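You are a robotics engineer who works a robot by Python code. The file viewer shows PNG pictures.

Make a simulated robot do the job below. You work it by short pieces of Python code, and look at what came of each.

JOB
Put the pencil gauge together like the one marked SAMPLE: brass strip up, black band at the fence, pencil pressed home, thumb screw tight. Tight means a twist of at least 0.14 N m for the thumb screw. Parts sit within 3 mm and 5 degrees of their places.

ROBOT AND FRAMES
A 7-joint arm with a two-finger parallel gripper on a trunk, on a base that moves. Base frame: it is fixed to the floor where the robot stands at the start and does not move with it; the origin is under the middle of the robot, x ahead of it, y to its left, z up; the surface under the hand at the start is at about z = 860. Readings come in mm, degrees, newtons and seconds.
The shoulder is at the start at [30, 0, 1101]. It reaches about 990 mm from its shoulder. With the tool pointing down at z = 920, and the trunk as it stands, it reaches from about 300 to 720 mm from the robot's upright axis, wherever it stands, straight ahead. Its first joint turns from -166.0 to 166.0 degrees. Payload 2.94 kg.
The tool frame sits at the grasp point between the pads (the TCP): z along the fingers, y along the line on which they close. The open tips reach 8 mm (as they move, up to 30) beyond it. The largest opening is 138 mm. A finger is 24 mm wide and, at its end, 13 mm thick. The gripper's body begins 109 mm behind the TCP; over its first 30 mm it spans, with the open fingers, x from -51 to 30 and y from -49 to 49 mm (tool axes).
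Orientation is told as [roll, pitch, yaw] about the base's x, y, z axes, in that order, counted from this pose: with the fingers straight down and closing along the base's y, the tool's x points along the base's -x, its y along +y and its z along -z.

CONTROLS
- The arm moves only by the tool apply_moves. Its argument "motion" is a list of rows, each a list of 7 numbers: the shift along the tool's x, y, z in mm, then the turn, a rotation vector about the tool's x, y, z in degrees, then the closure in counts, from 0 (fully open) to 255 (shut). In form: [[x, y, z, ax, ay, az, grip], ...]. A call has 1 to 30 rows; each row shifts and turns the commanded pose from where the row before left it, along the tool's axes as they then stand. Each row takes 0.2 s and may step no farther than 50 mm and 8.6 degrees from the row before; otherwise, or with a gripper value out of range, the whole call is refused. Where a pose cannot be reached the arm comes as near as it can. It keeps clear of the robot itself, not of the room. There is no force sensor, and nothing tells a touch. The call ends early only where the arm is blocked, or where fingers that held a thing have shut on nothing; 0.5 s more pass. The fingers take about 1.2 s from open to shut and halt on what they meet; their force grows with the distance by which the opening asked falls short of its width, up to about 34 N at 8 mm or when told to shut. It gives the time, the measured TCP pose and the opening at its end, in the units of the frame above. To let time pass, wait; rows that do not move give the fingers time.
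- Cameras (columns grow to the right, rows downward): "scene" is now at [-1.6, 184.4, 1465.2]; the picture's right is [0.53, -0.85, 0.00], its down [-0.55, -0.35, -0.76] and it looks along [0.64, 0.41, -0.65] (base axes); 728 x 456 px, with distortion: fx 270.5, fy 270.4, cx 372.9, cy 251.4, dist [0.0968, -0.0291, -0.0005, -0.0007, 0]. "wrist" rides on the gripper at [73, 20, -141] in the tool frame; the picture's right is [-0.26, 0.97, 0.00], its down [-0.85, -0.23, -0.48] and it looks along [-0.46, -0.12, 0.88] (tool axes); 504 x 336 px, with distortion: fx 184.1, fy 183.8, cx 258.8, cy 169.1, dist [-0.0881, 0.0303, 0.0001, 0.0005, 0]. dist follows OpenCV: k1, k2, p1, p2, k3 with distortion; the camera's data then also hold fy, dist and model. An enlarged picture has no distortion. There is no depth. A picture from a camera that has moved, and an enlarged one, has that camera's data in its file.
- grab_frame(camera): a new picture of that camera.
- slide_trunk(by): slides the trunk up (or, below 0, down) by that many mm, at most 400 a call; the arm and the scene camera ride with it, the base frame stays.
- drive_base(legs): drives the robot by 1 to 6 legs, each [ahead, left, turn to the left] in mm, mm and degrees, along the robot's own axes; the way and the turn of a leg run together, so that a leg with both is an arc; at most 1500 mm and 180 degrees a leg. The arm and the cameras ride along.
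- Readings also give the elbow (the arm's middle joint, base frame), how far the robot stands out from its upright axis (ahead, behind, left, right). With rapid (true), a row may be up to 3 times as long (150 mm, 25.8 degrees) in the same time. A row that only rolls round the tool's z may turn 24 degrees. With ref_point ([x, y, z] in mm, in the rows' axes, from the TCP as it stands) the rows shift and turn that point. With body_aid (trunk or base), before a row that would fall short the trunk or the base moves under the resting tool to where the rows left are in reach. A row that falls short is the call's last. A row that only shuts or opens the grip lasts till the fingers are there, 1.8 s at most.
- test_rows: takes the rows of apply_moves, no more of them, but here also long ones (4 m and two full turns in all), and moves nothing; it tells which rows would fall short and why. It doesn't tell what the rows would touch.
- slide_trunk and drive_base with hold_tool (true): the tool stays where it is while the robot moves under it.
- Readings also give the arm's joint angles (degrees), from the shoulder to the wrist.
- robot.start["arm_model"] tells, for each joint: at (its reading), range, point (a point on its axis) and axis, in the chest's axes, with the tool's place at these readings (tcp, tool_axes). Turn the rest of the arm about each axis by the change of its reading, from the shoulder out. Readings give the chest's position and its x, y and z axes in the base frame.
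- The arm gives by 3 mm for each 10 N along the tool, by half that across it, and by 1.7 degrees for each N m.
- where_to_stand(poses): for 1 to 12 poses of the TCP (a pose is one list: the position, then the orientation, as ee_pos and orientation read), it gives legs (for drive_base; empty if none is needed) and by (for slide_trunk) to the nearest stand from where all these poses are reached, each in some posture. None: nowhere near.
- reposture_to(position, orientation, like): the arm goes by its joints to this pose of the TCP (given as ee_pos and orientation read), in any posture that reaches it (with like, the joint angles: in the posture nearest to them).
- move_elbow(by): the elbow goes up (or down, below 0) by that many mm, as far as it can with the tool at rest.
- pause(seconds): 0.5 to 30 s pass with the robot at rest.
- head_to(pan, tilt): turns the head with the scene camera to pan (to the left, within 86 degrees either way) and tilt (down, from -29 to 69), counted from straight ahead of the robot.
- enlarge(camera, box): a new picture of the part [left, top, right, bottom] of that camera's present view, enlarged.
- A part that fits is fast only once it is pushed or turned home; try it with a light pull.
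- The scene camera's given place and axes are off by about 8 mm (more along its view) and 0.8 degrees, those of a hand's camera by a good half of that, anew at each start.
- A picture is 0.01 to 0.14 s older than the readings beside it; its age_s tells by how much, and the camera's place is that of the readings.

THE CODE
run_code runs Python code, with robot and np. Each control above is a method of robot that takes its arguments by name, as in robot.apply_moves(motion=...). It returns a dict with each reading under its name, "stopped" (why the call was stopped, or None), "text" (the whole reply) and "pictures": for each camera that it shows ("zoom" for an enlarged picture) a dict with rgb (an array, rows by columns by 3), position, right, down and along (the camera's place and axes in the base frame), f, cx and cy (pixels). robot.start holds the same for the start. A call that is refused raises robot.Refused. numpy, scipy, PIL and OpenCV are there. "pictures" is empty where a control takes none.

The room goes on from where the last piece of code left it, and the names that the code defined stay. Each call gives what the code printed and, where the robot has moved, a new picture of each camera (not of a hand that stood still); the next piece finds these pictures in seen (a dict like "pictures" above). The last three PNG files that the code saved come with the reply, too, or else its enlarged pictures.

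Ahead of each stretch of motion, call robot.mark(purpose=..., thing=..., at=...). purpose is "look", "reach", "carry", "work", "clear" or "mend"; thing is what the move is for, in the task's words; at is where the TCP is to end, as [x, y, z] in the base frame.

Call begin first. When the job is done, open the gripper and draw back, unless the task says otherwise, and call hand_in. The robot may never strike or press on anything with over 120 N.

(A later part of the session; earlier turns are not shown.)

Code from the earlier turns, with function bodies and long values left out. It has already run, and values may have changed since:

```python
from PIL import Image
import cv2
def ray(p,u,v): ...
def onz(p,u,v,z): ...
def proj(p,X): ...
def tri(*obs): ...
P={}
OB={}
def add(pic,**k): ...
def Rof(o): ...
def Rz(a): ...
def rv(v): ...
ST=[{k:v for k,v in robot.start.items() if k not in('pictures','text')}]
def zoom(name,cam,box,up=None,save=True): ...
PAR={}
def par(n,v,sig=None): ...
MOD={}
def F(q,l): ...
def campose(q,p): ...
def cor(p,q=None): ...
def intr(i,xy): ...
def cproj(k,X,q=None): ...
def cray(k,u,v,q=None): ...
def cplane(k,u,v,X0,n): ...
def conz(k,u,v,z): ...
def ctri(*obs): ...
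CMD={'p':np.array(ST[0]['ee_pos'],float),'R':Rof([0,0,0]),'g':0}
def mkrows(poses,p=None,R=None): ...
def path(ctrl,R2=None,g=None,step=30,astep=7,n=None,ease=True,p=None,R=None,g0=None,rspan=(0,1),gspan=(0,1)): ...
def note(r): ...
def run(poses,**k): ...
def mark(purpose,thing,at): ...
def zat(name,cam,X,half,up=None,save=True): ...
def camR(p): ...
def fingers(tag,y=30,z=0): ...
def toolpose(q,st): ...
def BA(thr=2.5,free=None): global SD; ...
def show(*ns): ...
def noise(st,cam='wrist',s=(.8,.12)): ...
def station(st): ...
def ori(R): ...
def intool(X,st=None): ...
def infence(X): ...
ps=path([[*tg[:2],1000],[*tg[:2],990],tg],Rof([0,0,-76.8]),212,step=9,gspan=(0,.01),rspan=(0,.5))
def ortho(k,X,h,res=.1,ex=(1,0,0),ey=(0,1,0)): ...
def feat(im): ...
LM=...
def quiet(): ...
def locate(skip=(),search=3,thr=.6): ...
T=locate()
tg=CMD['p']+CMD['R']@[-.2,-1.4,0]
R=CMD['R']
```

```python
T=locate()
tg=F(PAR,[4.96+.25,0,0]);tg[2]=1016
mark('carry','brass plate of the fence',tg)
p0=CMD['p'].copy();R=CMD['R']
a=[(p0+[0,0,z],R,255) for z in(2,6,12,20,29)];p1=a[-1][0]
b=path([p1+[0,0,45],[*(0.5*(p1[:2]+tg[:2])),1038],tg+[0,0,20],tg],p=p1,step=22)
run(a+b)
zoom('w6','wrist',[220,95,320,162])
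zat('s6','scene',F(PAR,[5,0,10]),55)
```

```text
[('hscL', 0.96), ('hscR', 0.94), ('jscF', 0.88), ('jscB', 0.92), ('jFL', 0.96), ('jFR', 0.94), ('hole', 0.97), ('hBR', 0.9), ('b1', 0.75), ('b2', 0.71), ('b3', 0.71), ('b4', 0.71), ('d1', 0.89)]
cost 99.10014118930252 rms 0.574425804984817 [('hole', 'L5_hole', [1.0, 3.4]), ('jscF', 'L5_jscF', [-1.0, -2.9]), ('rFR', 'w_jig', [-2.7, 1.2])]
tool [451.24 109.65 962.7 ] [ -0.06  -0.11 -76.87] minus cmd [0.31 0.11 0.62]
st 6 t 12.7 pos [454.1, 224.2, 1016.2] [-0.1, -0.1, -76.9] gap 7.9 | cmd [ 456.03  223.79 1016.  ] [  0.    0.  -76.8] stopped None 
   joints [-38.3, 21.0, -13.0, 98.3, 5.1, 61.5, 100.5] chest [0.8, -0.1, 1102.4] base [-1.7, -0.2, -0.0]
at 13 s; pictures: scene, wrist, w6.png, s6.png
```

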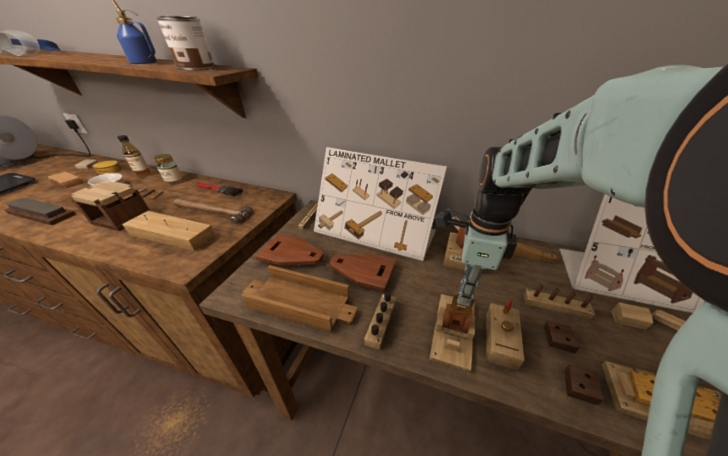

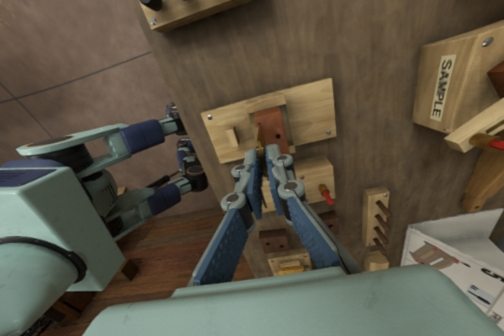

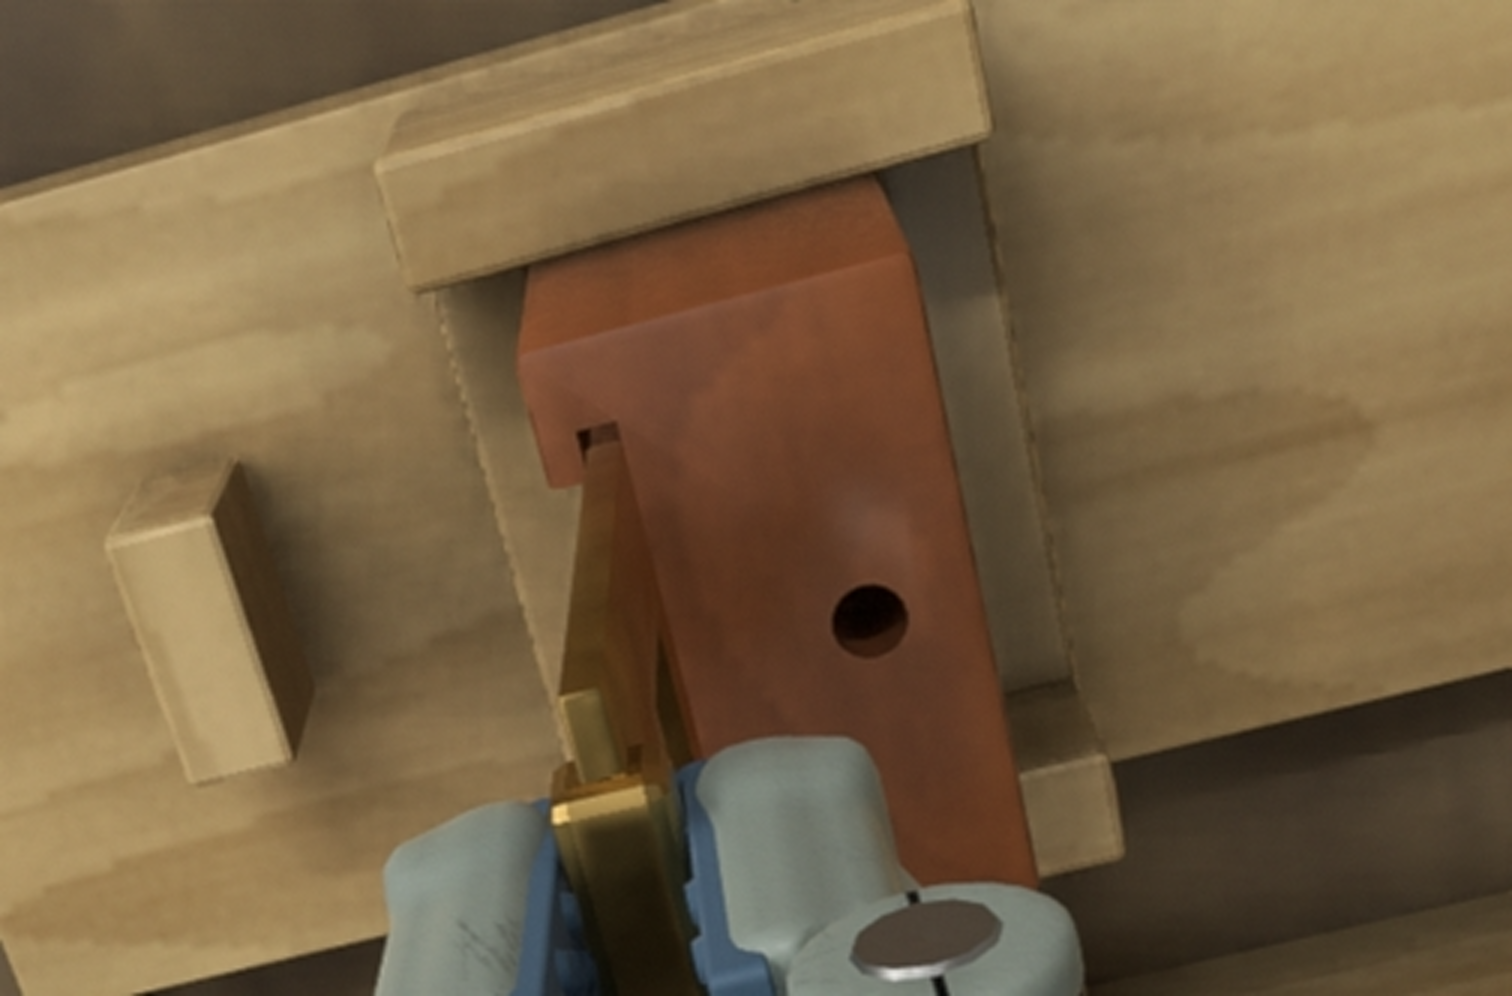

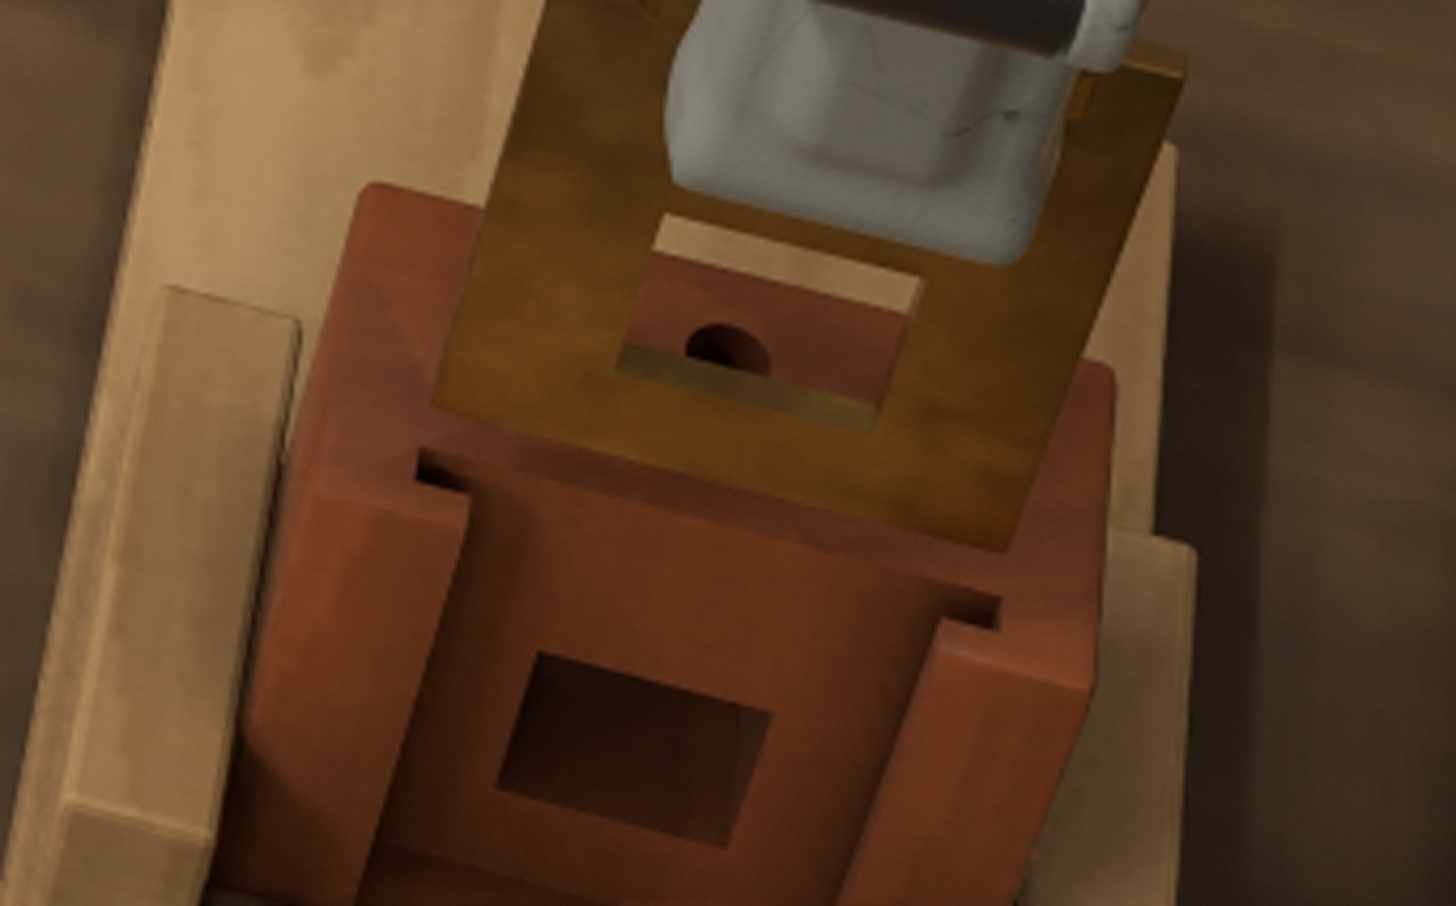

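```python
add('w6',gFL=(576,431),gBL=(617,420),hole=(870,621),rFL=(104,545),rBL=(213,516),rFR=(190,784),rBR=(295,761),fFL=(515,357),fBL=(912,251))
add('s6',gBL=(419,447),gFL=(415,481),gBR=(1003,596),gFR=(1000,631),mTL=(539,651),mTR=(774,713),mBL=(497,787),mBR=(728,850))
T=locate()
BA();show('wrist','fence','fd');T=toolpose(PAR,6);print(T[0],ori(T[1]))
a=ctri(('s6',431,405),('w6',588,449));print('FL',infence(a[0]),a[1],intool(a[0]))
z=a[0][2]
print('FR',infence(conz('s6',1007,553,z)),'BL',infence(conz('w6',621,441,z)))
ny=T[1][:,1]
for uv in[(1007,553),(1187,78),(543,0),(615,372),(872,435),(665,212),(924,277)]: print(uv,infence(cplane('s6',*uv,a[0],ny)))
print('top',infence(cplane('w6',559,697,a[0],T[1][:,0])))
print('groove',infence(ctri(('s6',415,481),('w6',576,431))[0]),infence(conz('s6',1000,631,PAR['fence'][2])))
zoom('w6_sample','wrist',[410,20,504,170])
```

```text
[('hscL', 0.78), ('jscF', 0.7), ('jscB', 0.85), ('jFL', 0.76), ('jFR', 0.92), ('hole', 0.89), ('hBR', 0.88), ('b1', 0.77), ('b3', 0.83), ('b4', 0.79), ('d1', 0.82), ('jBL', 0.83)]
cost 148.4472352317737 rms 0.7169954341995033 [('hole', 'L5_hole', [1.0, 3.4]), ('mBL', 's6', [-0.2, -3.0]), ('mBR', 's6', [-2.1, -4.3]), ('jscB', 'L6_jscB', [-3.1, 1.1]), ('jscF', 'L5_jscF', [-1.0, -2.9]), ('rFR', 'w_jig', [-2.7, 1.2]), ('rFR', 'w6', [1.1, 3.0])]
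tool [ 455.21  224.07 1016.05] [ -0.19  -0.12 -76.89] minus cmd [-0.82  0.29  0.05]
cost 103.55158793804306 rms 0.5476798540393769 [('mBR', 'w_fence', [-3.8, 0.1]), ('jscF', 'w_jig', [-0.3, 2.5])]
wrist [-5.01 -2.11 -0.09  0.03 -0.16 -0.62] [0.23 0.7  1.38 0.09 0.07 0.03]
fence [450.66 222.35 933.54  13.23] [0.32 0.48 1.5  0.09]
fd [ 29.54  33.09  23.69   3.25   6.7   22.33   9.19 -20.81 -38.87] [0.14 0.26 0.19 0.18 0.18 0.07 0.05 0.15 0.19]
[ 454.93  223.6  1016.04] [ -0.19  -0.08 -76.87]
FL [ 4.39 22.62  7.9 ] [0.01, 0.01] [22.48  0.15 74.57]
FR [  4.34 -21.13   7.9 ] BL [ 7.14 22.59  7.9 ]
(1007, 553) [  4.31 -21.12   7.94]
(1187, 78) [  4.49 -21.47  63.74]
(543, 0) [ 4.54 22.98 55.59]
(615, 372) [ 4.4  10.25 17.05]
(872, 435) [ 4.36 -9.01 17.34]
(665, 212) [ 4.46 10.24 36.16]
(924, 277) [ 4.42 -8.84 36.14]
top [ 3.11 22.7  65.8 ]
groove [ 3.2  22.32 -0.06] [  3.28 -22.41   0.  ]
at 13 s; pictures: w6_sample.png
```

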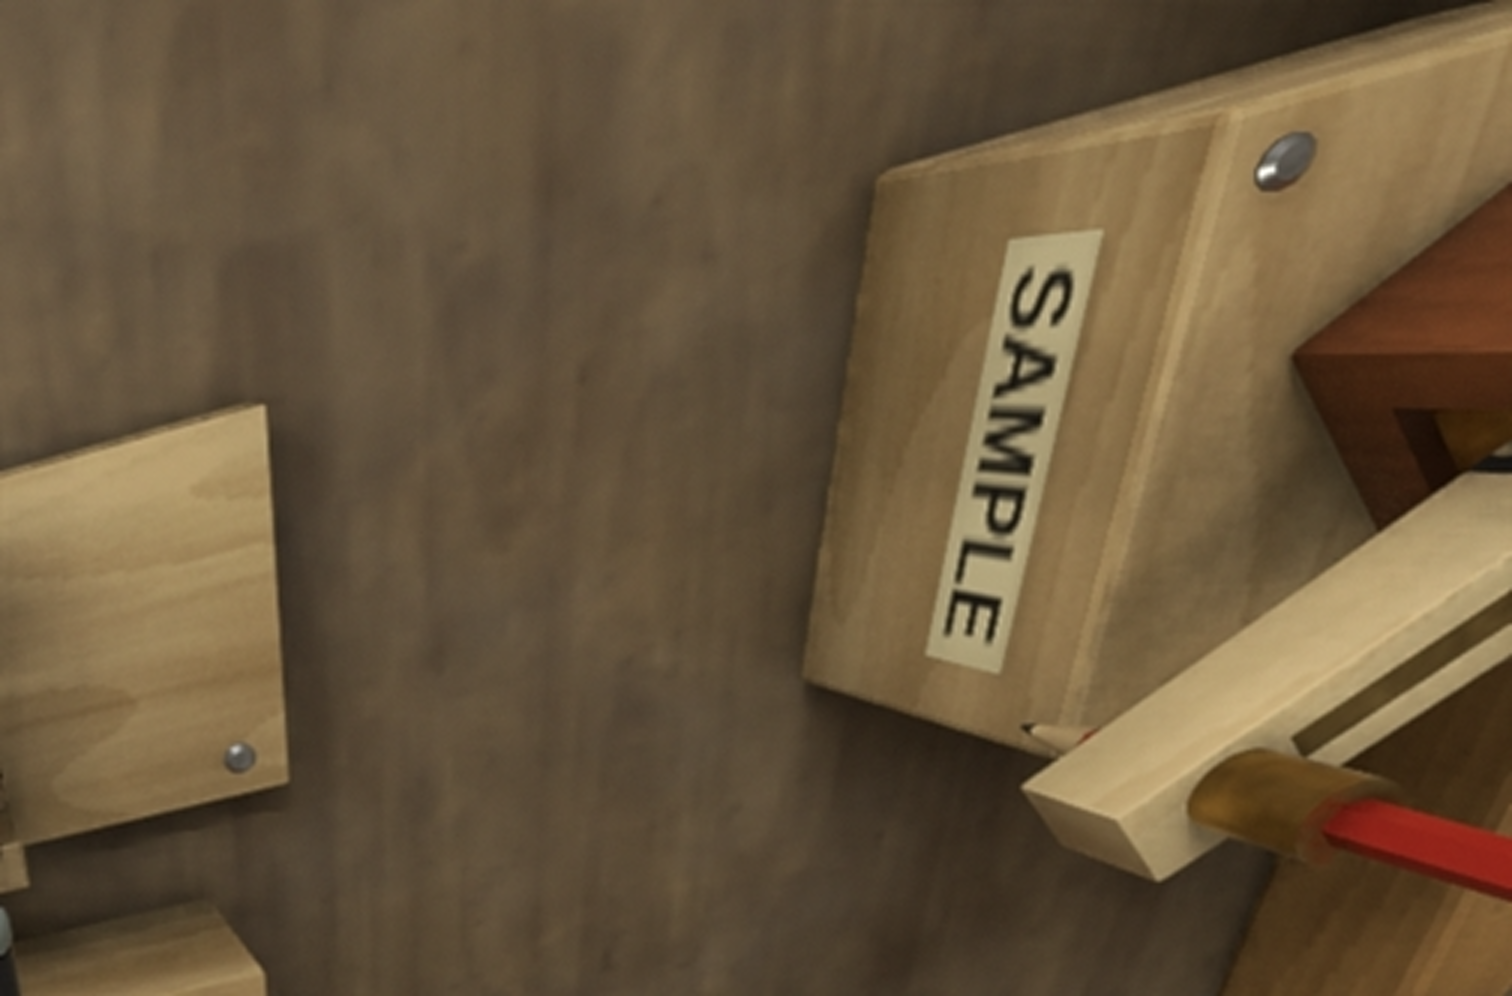

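```python
def RF(): return Rz(PAR['fence'][3])
def about(X,w,d):
    "commanded pose after turning by w (fence axes, deg) about world point X and shifting by d (fence axes)"
    T=toolpose(PAR,len(ST)-1);Q=rv(RF()@np.array(w,float));arm=T[0]-X
    return CMD['p']+(Q@arm-arm)+RF()@np.array(d,float),Q@CMD['R']
p,R=about(F(PAR,[5.75,.75,7.9]),[0,1.1,0],[-.78,-.78,-6.4])
mark('carry','brass plate of the fence',p)
run(path([p],R,step=3))
zoom('w7','wrist',[220,95,305,152])
zat('s7','scene',F(PAR,[5,0,10]),55)
```

```text
st 7 t 13.6 pos [456.1, 223.6, 1009.7] [-1.3, 0.1, -76.9] gap 7.9 | cmd [ 456.85  223.18 1009.61] [ -1.1  -0.  -76.8] stopped None 
   joints [-37.7, 22.2, -12.8, 97.5, 5.8, 62.1, 99.9] chest [1.1, 0.0, 1102.4] base [-1.7, -0.2, -0.0]
at 14 s; pictures: scene, wrist, w7.png, s7.png
```

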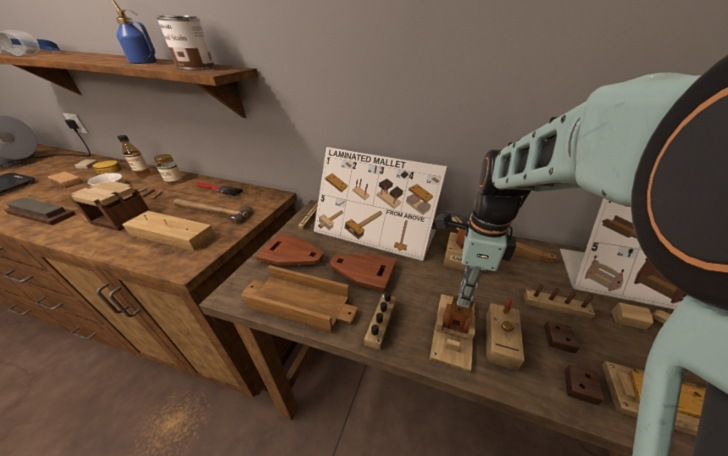

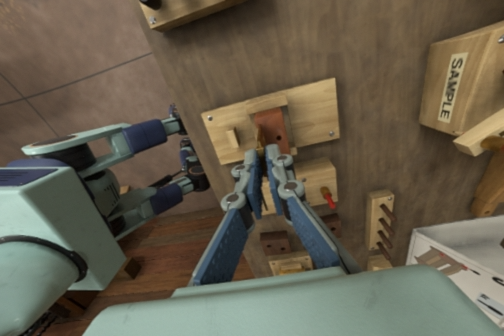

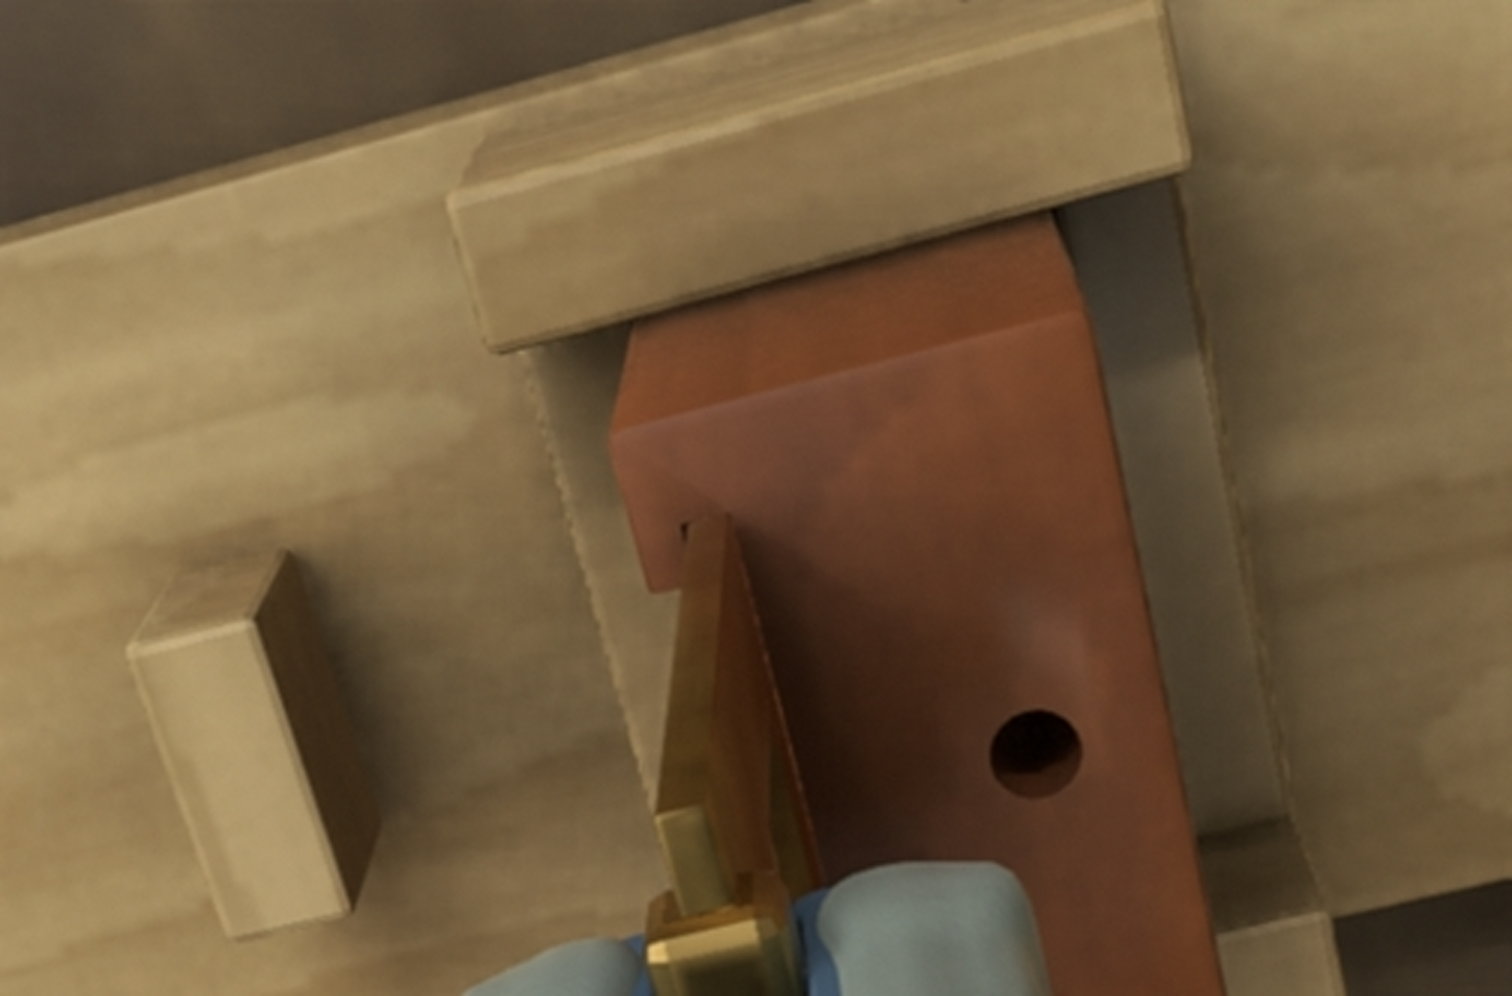

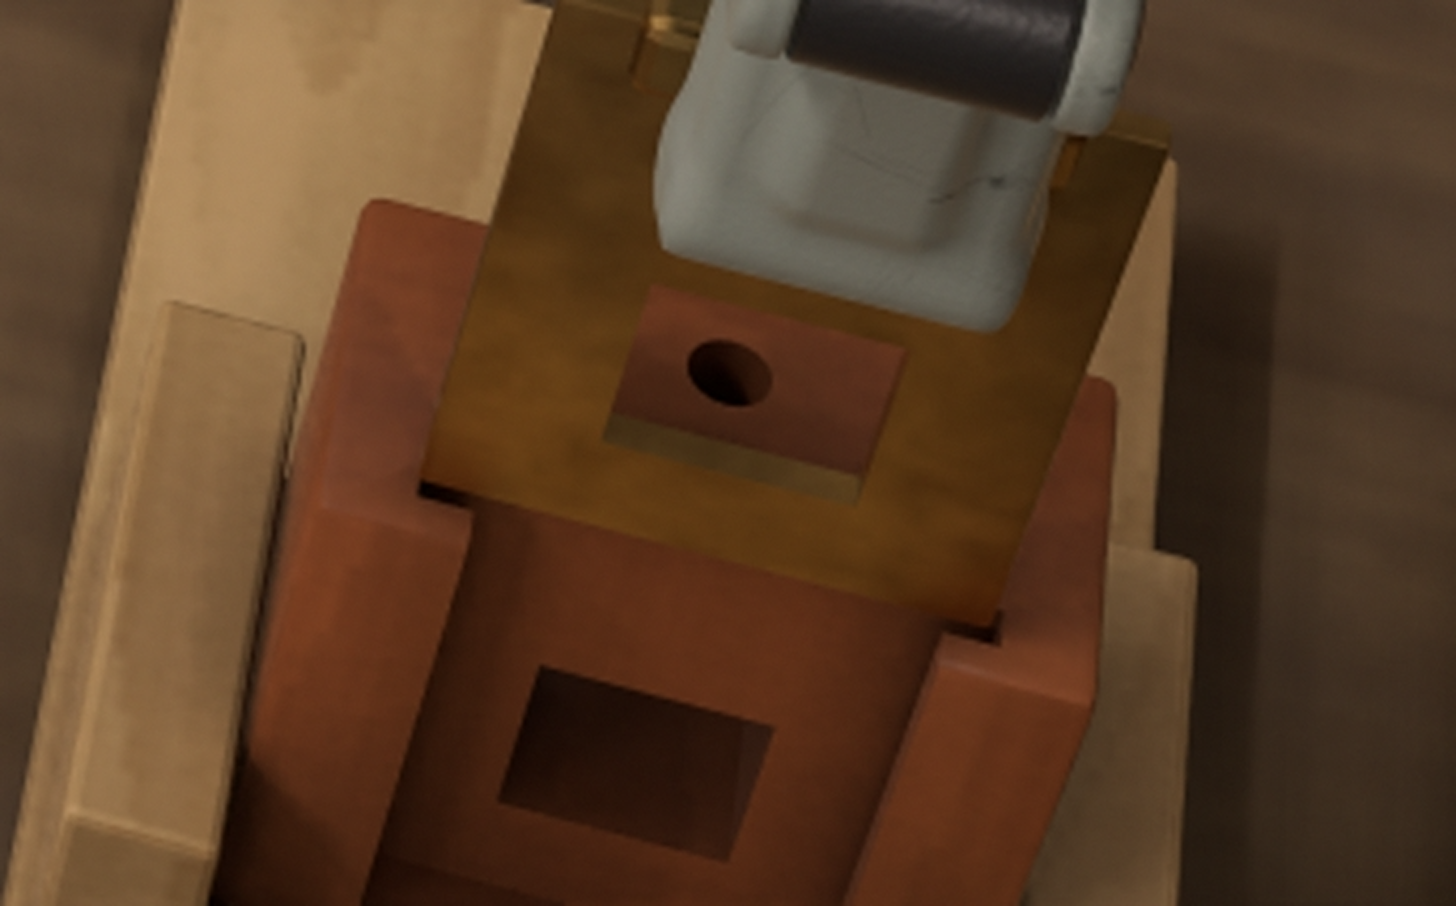

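```python
add('w7',gFL=(680,524),hole=(1036,754),rFL=(125,652),rBL=(255,617),rBR=(352,912))
add('s7',gFL=(418,497),gBR=(1003,612),gFR=(999,646),hole=(730,373))
T=locate()
noise(7,'scene',(.3,.02));BA(free=['nscene7'],thr=9)
a=ctri(('s7',421,478),('w7',692,519));print('FL',infence(a[0]),a[1],intool(a[0]))
z=a[0][2]
print('FR',infence(conz('s7',992,627,z)),'BL',infence(conz('w7',728,512,z)))
print('pred',infence(T[0]+T[1]@[22.48,.15,74.57]))
print('groove',infence(ctri(('s7',418,497),('w7',680,524))[0]),infence(conz('s7',999,646,PAR['fence'][2])))
print('top',infence(cplane('w7',655,816,a[0],T[1][:,0])))
quiet()
```

```text
[('hscL', 0.74), ('jscF', 0.72), ('jscB', 0.83), ('jFL', 0.78), ('jFR', 0.92), ('hole', 0.88), ('hBR', 0.89), ('b1', 0.72), ('b3', 0.82), ('b4', 0.79), ('d1', 0.82), ('jBL', 0.83)]
cost 111.4473782549173 rms 0.5491094272507181 [('mBR', 'w_fence', [-3.8, 0.1]), ('jscF', 'w_jig', [-0.3, 2.5])]
tool [ 456.06  223.56 1009.53] [ -1.36   0.1  -76.96] minus cmd [-0.79  0.38 -0.08]
cost 110.62997953358888 rms 0.5461974135997664 []
FL [ 4.19 22.56  1.12] [0.18, 0.18] [22.47  0.35 74.92]
FR [  4.08 -21.37   1.12] BL [ 6.69 22.59  1.12]
pred [ 3.99 22.56  1.48]
groove [ 3.17 22.33  0.07] [  3.35 -22.2    0.  ]
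top [ 3.85 22.45 59.49]
at 14 s; pictures: blank.png
```

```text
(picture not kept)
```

```python
p0=CMD['p'].copy();R=CMD['R']
ps=[(p0+RF()@d,R,255) for d in([-.42,-.5,0],[-.42,-.5,-.5],[-.42,-.5,-1.5],[-.42,-.5,-3],[-.42,-.5,-4.5])]
mark('carry','brass plate of the fence',ps[-1][0])
run(ps)
zoom('w8','wrist',[220,95,305,152])
zat('s8','scene',F(PAR,[5,0,10]),55)
T=locate();print('pred',infence(T[0]+T[1]@[22.48,.25,74.7]))
```

```text
st 8 t 14.6 pos [455.2, 223.9, 1007.8] [-1.3, 0.0, -76.9] gap 7.9 | cmd [ 456.55  222.59 1005.11] [ -1.1  -0.  -76.8] stopped None 
   joints [-37.7, 22.2, -12.8, 97.9, 5.7, 61.8, 99.9] chest [0.5, -0.2, 1102.5] base [-1.7, -0.2, -0.0]
[('hscL', 0.75), ('jscF', 0.71), ('jscB', 0.84), ('jFL', 0.78), ('jFR', 0.91), ('hole', 0.9), ('hBR', 0.88), ('b1', 0.78), ('b3', 0.82), ('b4', 0.78), ('d1', 0.82), ('jBL', 0.84)]
cost 117.12867895164106 rms 0.5443496501829043 [('mBR', 'w_fence', [-3.8, 0.1]), ('jscF', 'w_jig', [-0.3, 2.5])]
tool [ 454.78  222.81 1008.47] [ -1.28   0.05 -76.96] minus cmd [-1.77  0.22  3.36]
pred [ 2.77 22.05  0.26]
at 15 s; pictures: scene, wrist, w8.png, s8.png
```

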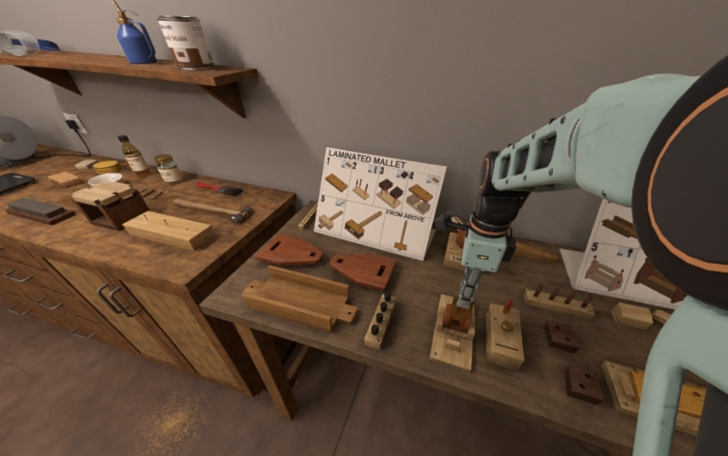

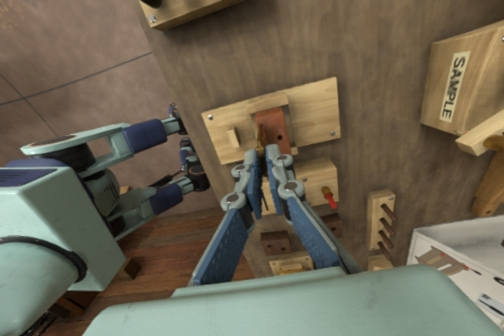

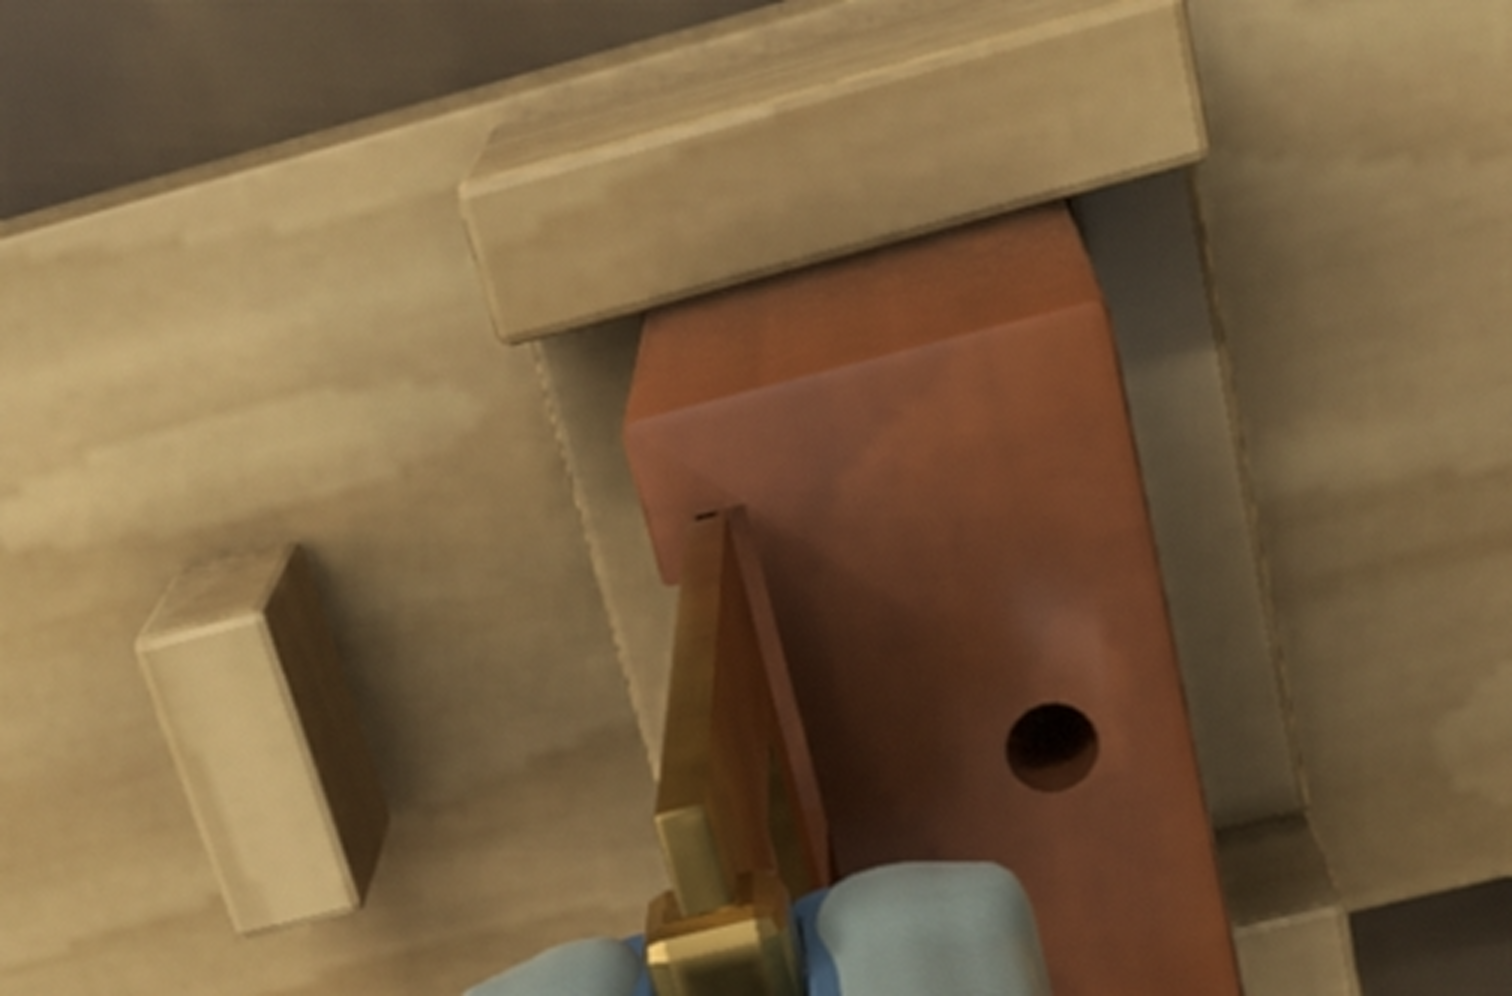

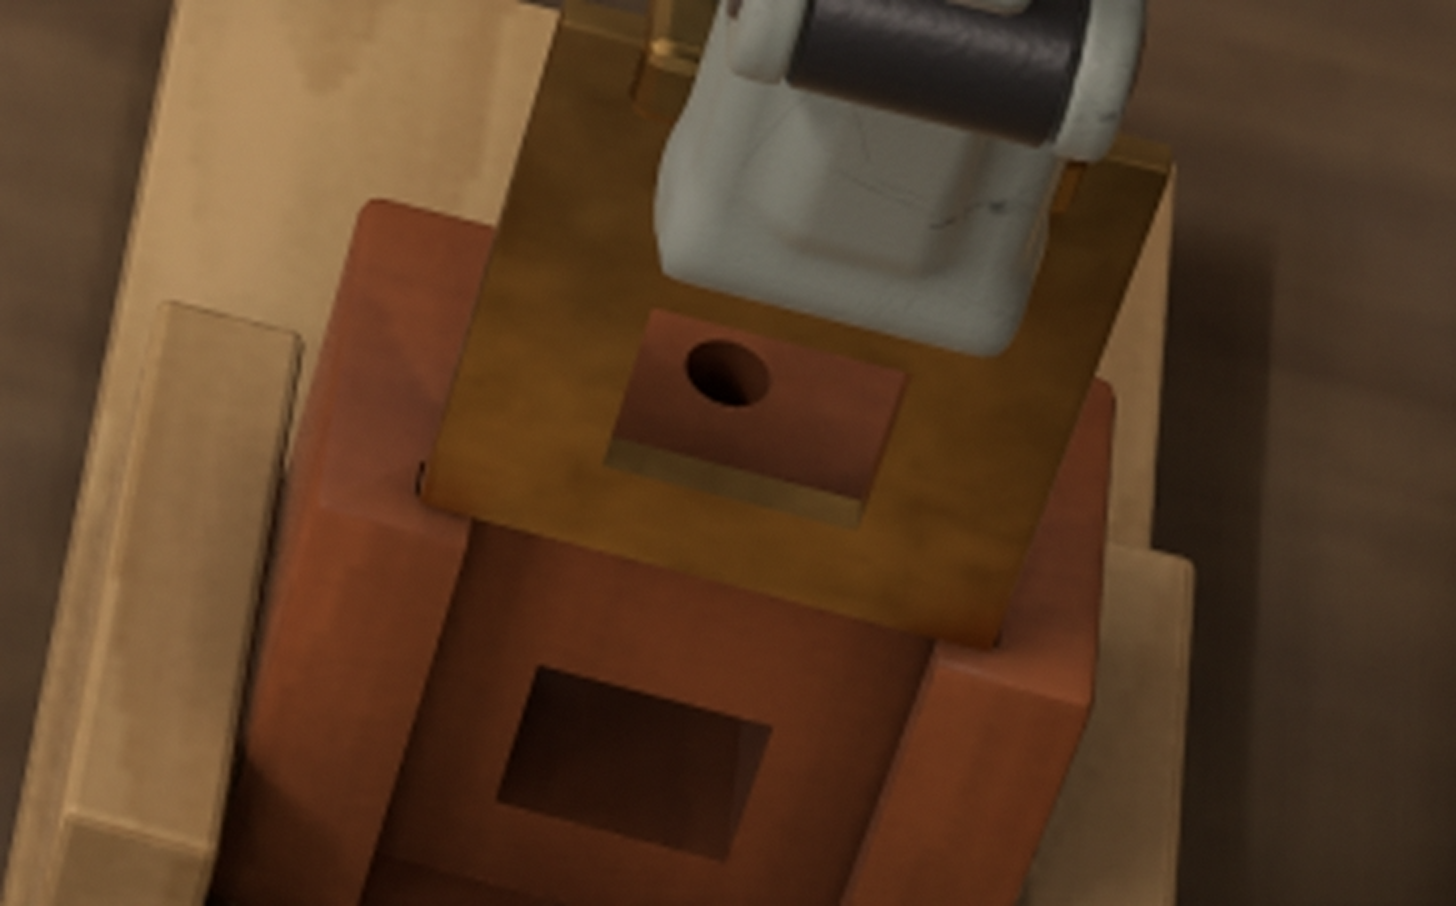

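```python
p0=CMD['p'].copy();R=CMD['R']
ps=[(p0+RF()@d,R,255) for d in([.2,0,2.0],[.5,0,2.2],[.8,0,2.2],[.9,0,1.8],[.9,0,1.0])]
mark('mend','brass plate of the fence',ps[-1][0])
run(ps)
zoom('w9','wrist',[220,95,305,152],2)
zat('s9','scene',F(PAR,[5,0,10]),55,1.5)
T=locate();print('pred',infence(T[0]+T[1]@[22.48,.25,74.8]))
```

```text
st 9 t 15.9 pos [457.7, 223.7, 1005.9] [-1.3, 0.1, -76.9] gap 7.9 | cmd [ 457.43  222.8  1006.11] [ -1.1  -0.  -76.8] stopped None 
   joints [-37.5, 22.4, -12.8, 97.7, 5.9, 61.8, 99.6] chest [0.8, -0.1, 1102.4] base [-1.7, -0.2, -0.0]
[('hscL', 0.75), ('jscF', 0.72), ('jscB', 0.84), ('jFL', 0.78), ('jFR', 0.91), ('hole', 0.89), ('hBR', 0.88), ('b1', 0.72), ('b3', 0.84), ('b4', 0.79), ('d1', 0.81), ('jBL', 0.85)]
cost 124.78771444832252 rms 0.5395192842325358 [('mBR', 'w_fence', [-3.8, 0.1]), ('jscF', 'w_jig', [-0.3, 2.5])]
tool [ 456.76  221.87 1007.44] [ -1.33   0.13 -76.95] minus cmd [-0.67 -0.93  1.33]
pred [ 4.41 20.8  -0.83]
at 16 s; pictures: scene, wrist, w9.png, s9.png
```

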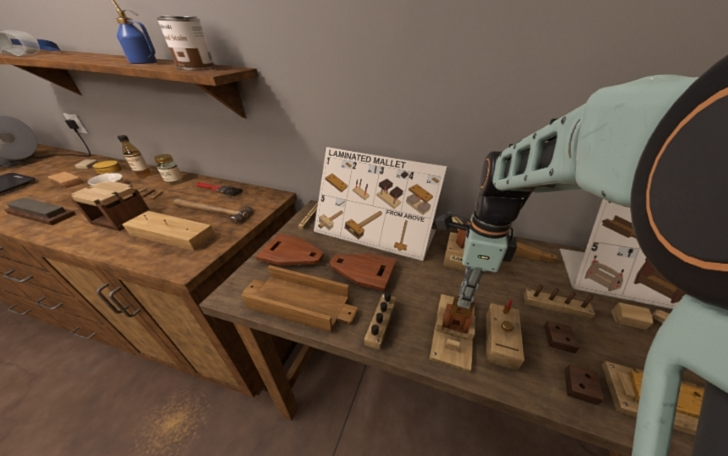

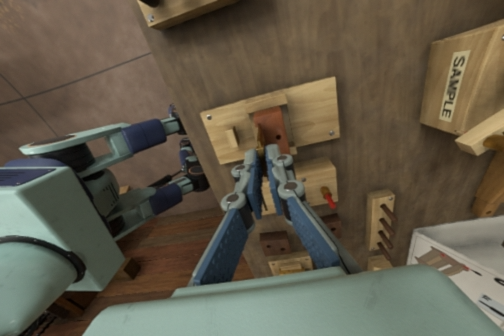

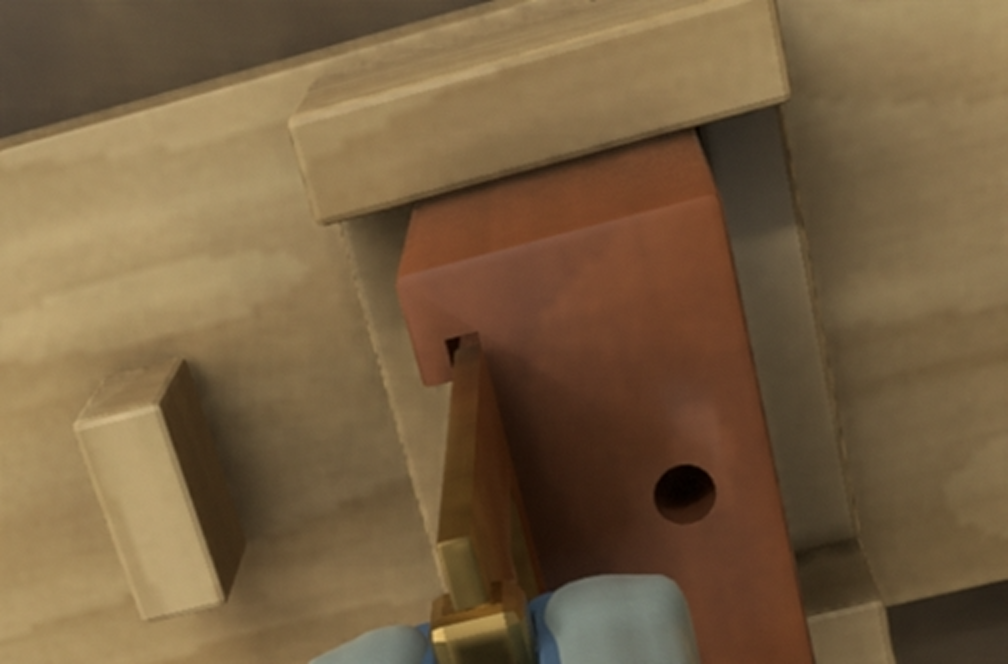

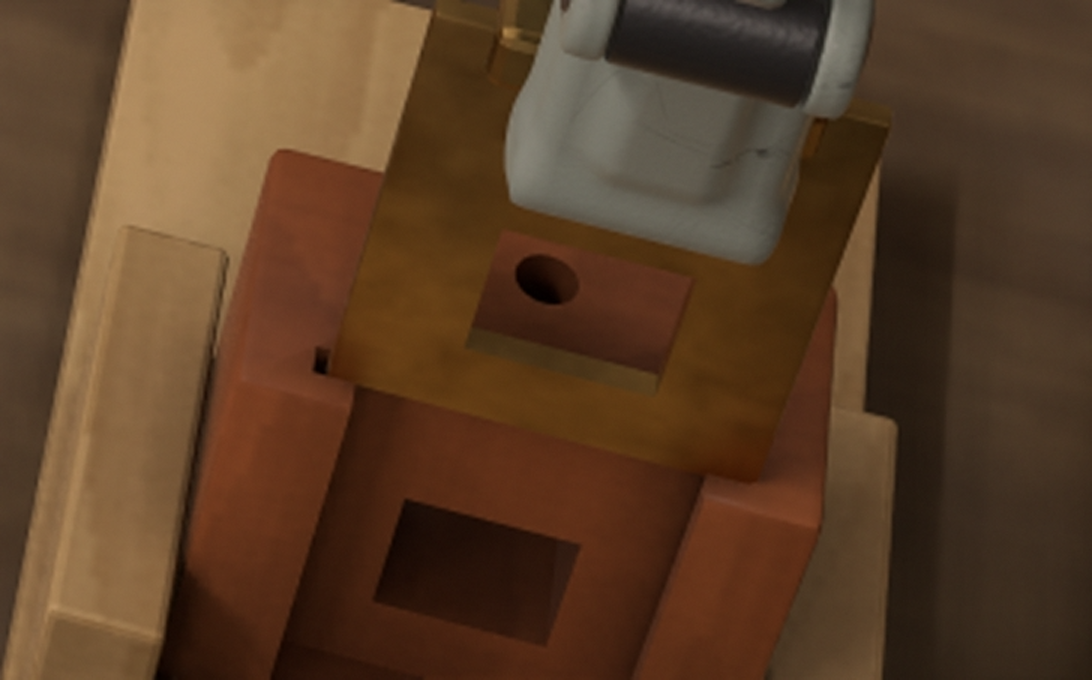

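```python
p0=CMD['p'].copy();R=CMD['R']
ps=[(p0+RF()@d,R,255) for d in([-.1,.4,0],[-.2,.8,-.2],[-.2,.9,-1],[-.2,.9,-2.2])]
mark('carry','brass plate of the fence',ps[-1][0])
run(ps)
zoom('w10','wrist',[220,95,305,152],2)
zat('s10','scene',F(PAR,[5,0,10]),55,1.5)
T=locate();print('pred',infence(T[0]+T[1]@[22.48,.25,74.8]))
```

```text
st 10 t 17.1 pos [457.0, 223.1, 1004.7] [-1.3, 0.0, -76.9] gap 7.9 | cmd [ 457.03  223.63 1003.91] [ -1.1  -0.  -76.8] stopped None 
   joints [-37.6, 22.6, -12.8, 98.0, 5.9, 61.3, 99.7] chest [0.8, -0.1, 1102.4] base [-1.7, -0.2, -0.0]
[('hscL', 0.71), ('jscF', 0.7), ('jscB', 0.84), ('jFL', 0.78), ('jFR', 0.92), ('hole', 0.89), ('hBR', 0.89), ('b1', 0.74), ('b3', 0.82), ('b4', 0.78), ('d1', 0.81), ('jBL', 0.84)]
cost 132.284579540706 rms 0.5414145653628176 [('mBR', 'w_fence', [-3.8, 0.1]), ('jscF', 'w_jig', [-0.3, 2.5])]
tool [ 456.14  223.06 1004.21] [ -1.32   0.14 -76.95] minus cmd [-0.89 -0.57  0.29]
pred [ 4.1  22.1  -4.06]
at 17 s; pictures: scene, wrist, w10.png, s10.png
```

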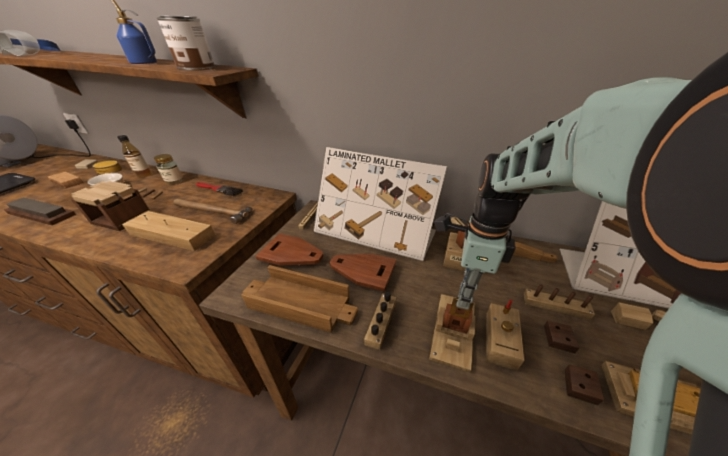

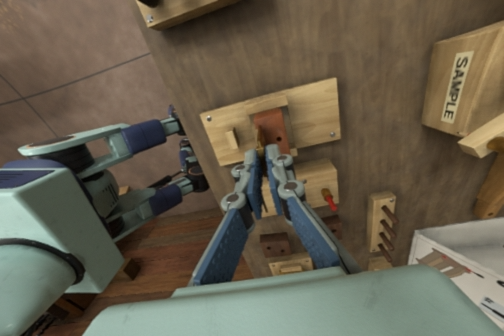

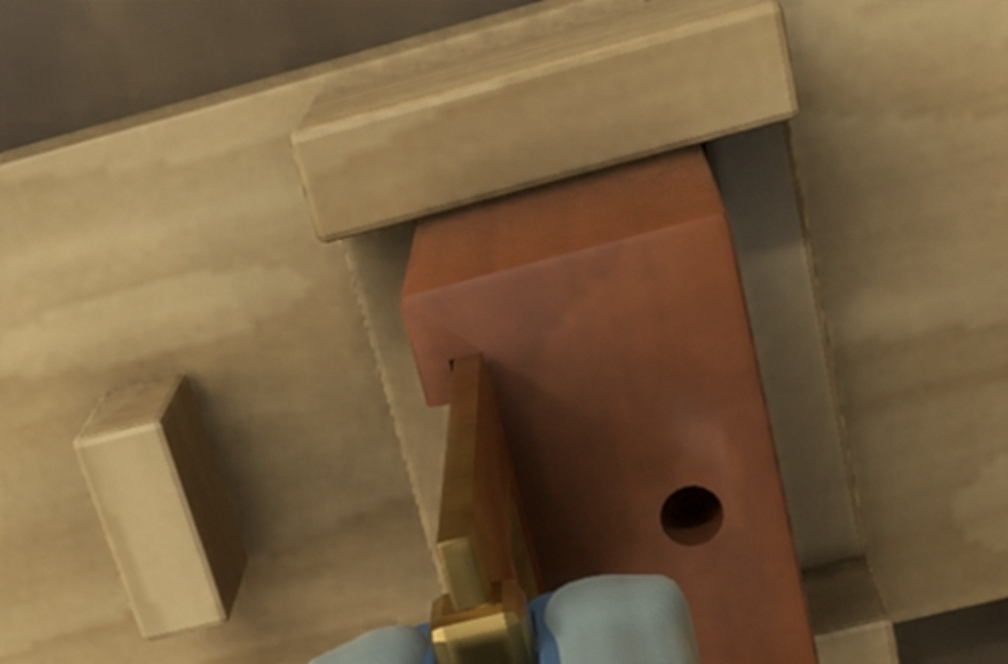

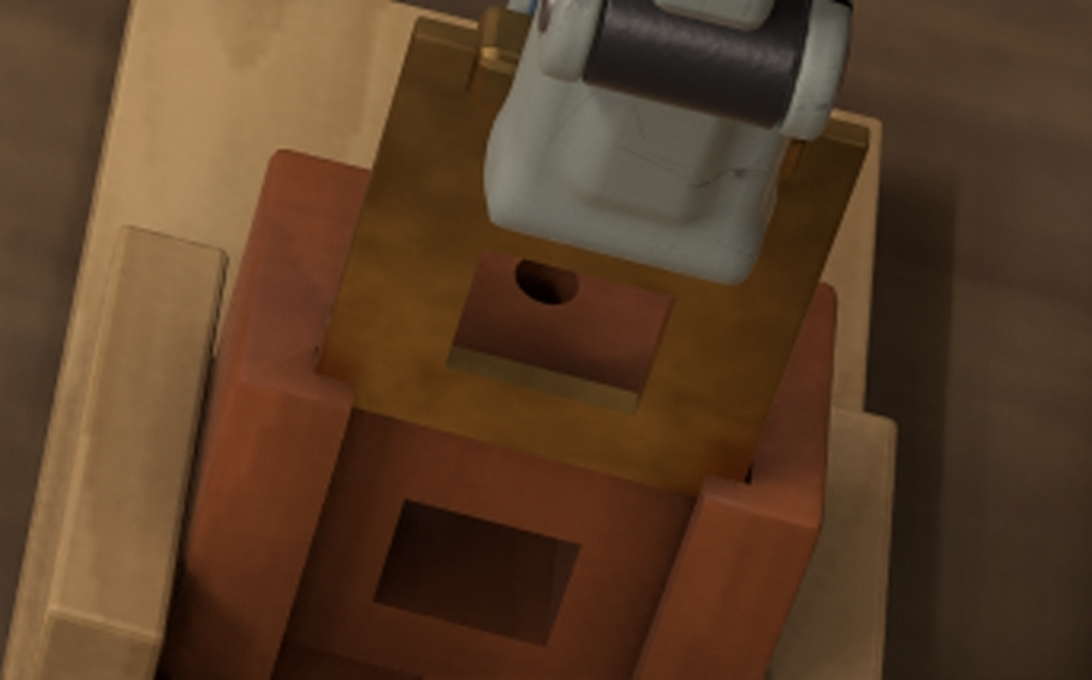

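```python
tg=CMD['p']+RF()@[-.3,0,-41.2]
mark('carry','brass plate of the fence',tg)
ps=path([tg],step=7)
ps+=[(tg,CMD['R'],255),(tg,CMD['R'],222)]
run(ps)
zoom('w11','wrist',[220,105,320,172],2)
zat('s11','scene',F(PAR,[5,0,-10]),55)
T=locate();print('pred',infence(T[0]+T[1]@[22.48,.25,74.8]))
```

```text
st 11 t 19.5 pos [455.2, 223.3, 963.0] [-1.2, 0.0, -76.9] gap 17.8 | cmd [456.74 223.56 962.71] [ -1.1  -0.  -76.8] stopped None 
   joints [-37.3, 25.5, -12.3, 101.0, 6.8, 55.5, 99.1] chest [0.9, -0.1, 1102.5] base [-1.7, -0.2, -0.0]
[('jscF', 0.69), ('jscB', 0.82), ('jFL', 0.76), ('jFR', 0.9), ('hBR', 0.86), ('b3', 0.8), ('b4', 0.76), ('d1', 0.8), ('jBL', 0.82)]
cost 135.19053659466977 rms 0.5403742156007804 [('mBR', 'w_fence', [-3.8, 0.1]), ('jscF', 'w_jig', [-0.3, 2.5])]
tool [455.44 223.32 963.45] [ -1.3    0.13 -76.97] minus cmd [-1.29 -0.24  0.74]
pred [  3.51  22.5  -44.84]
at 19 s; pictures: scene, wrist, w11.png, s11.png
```

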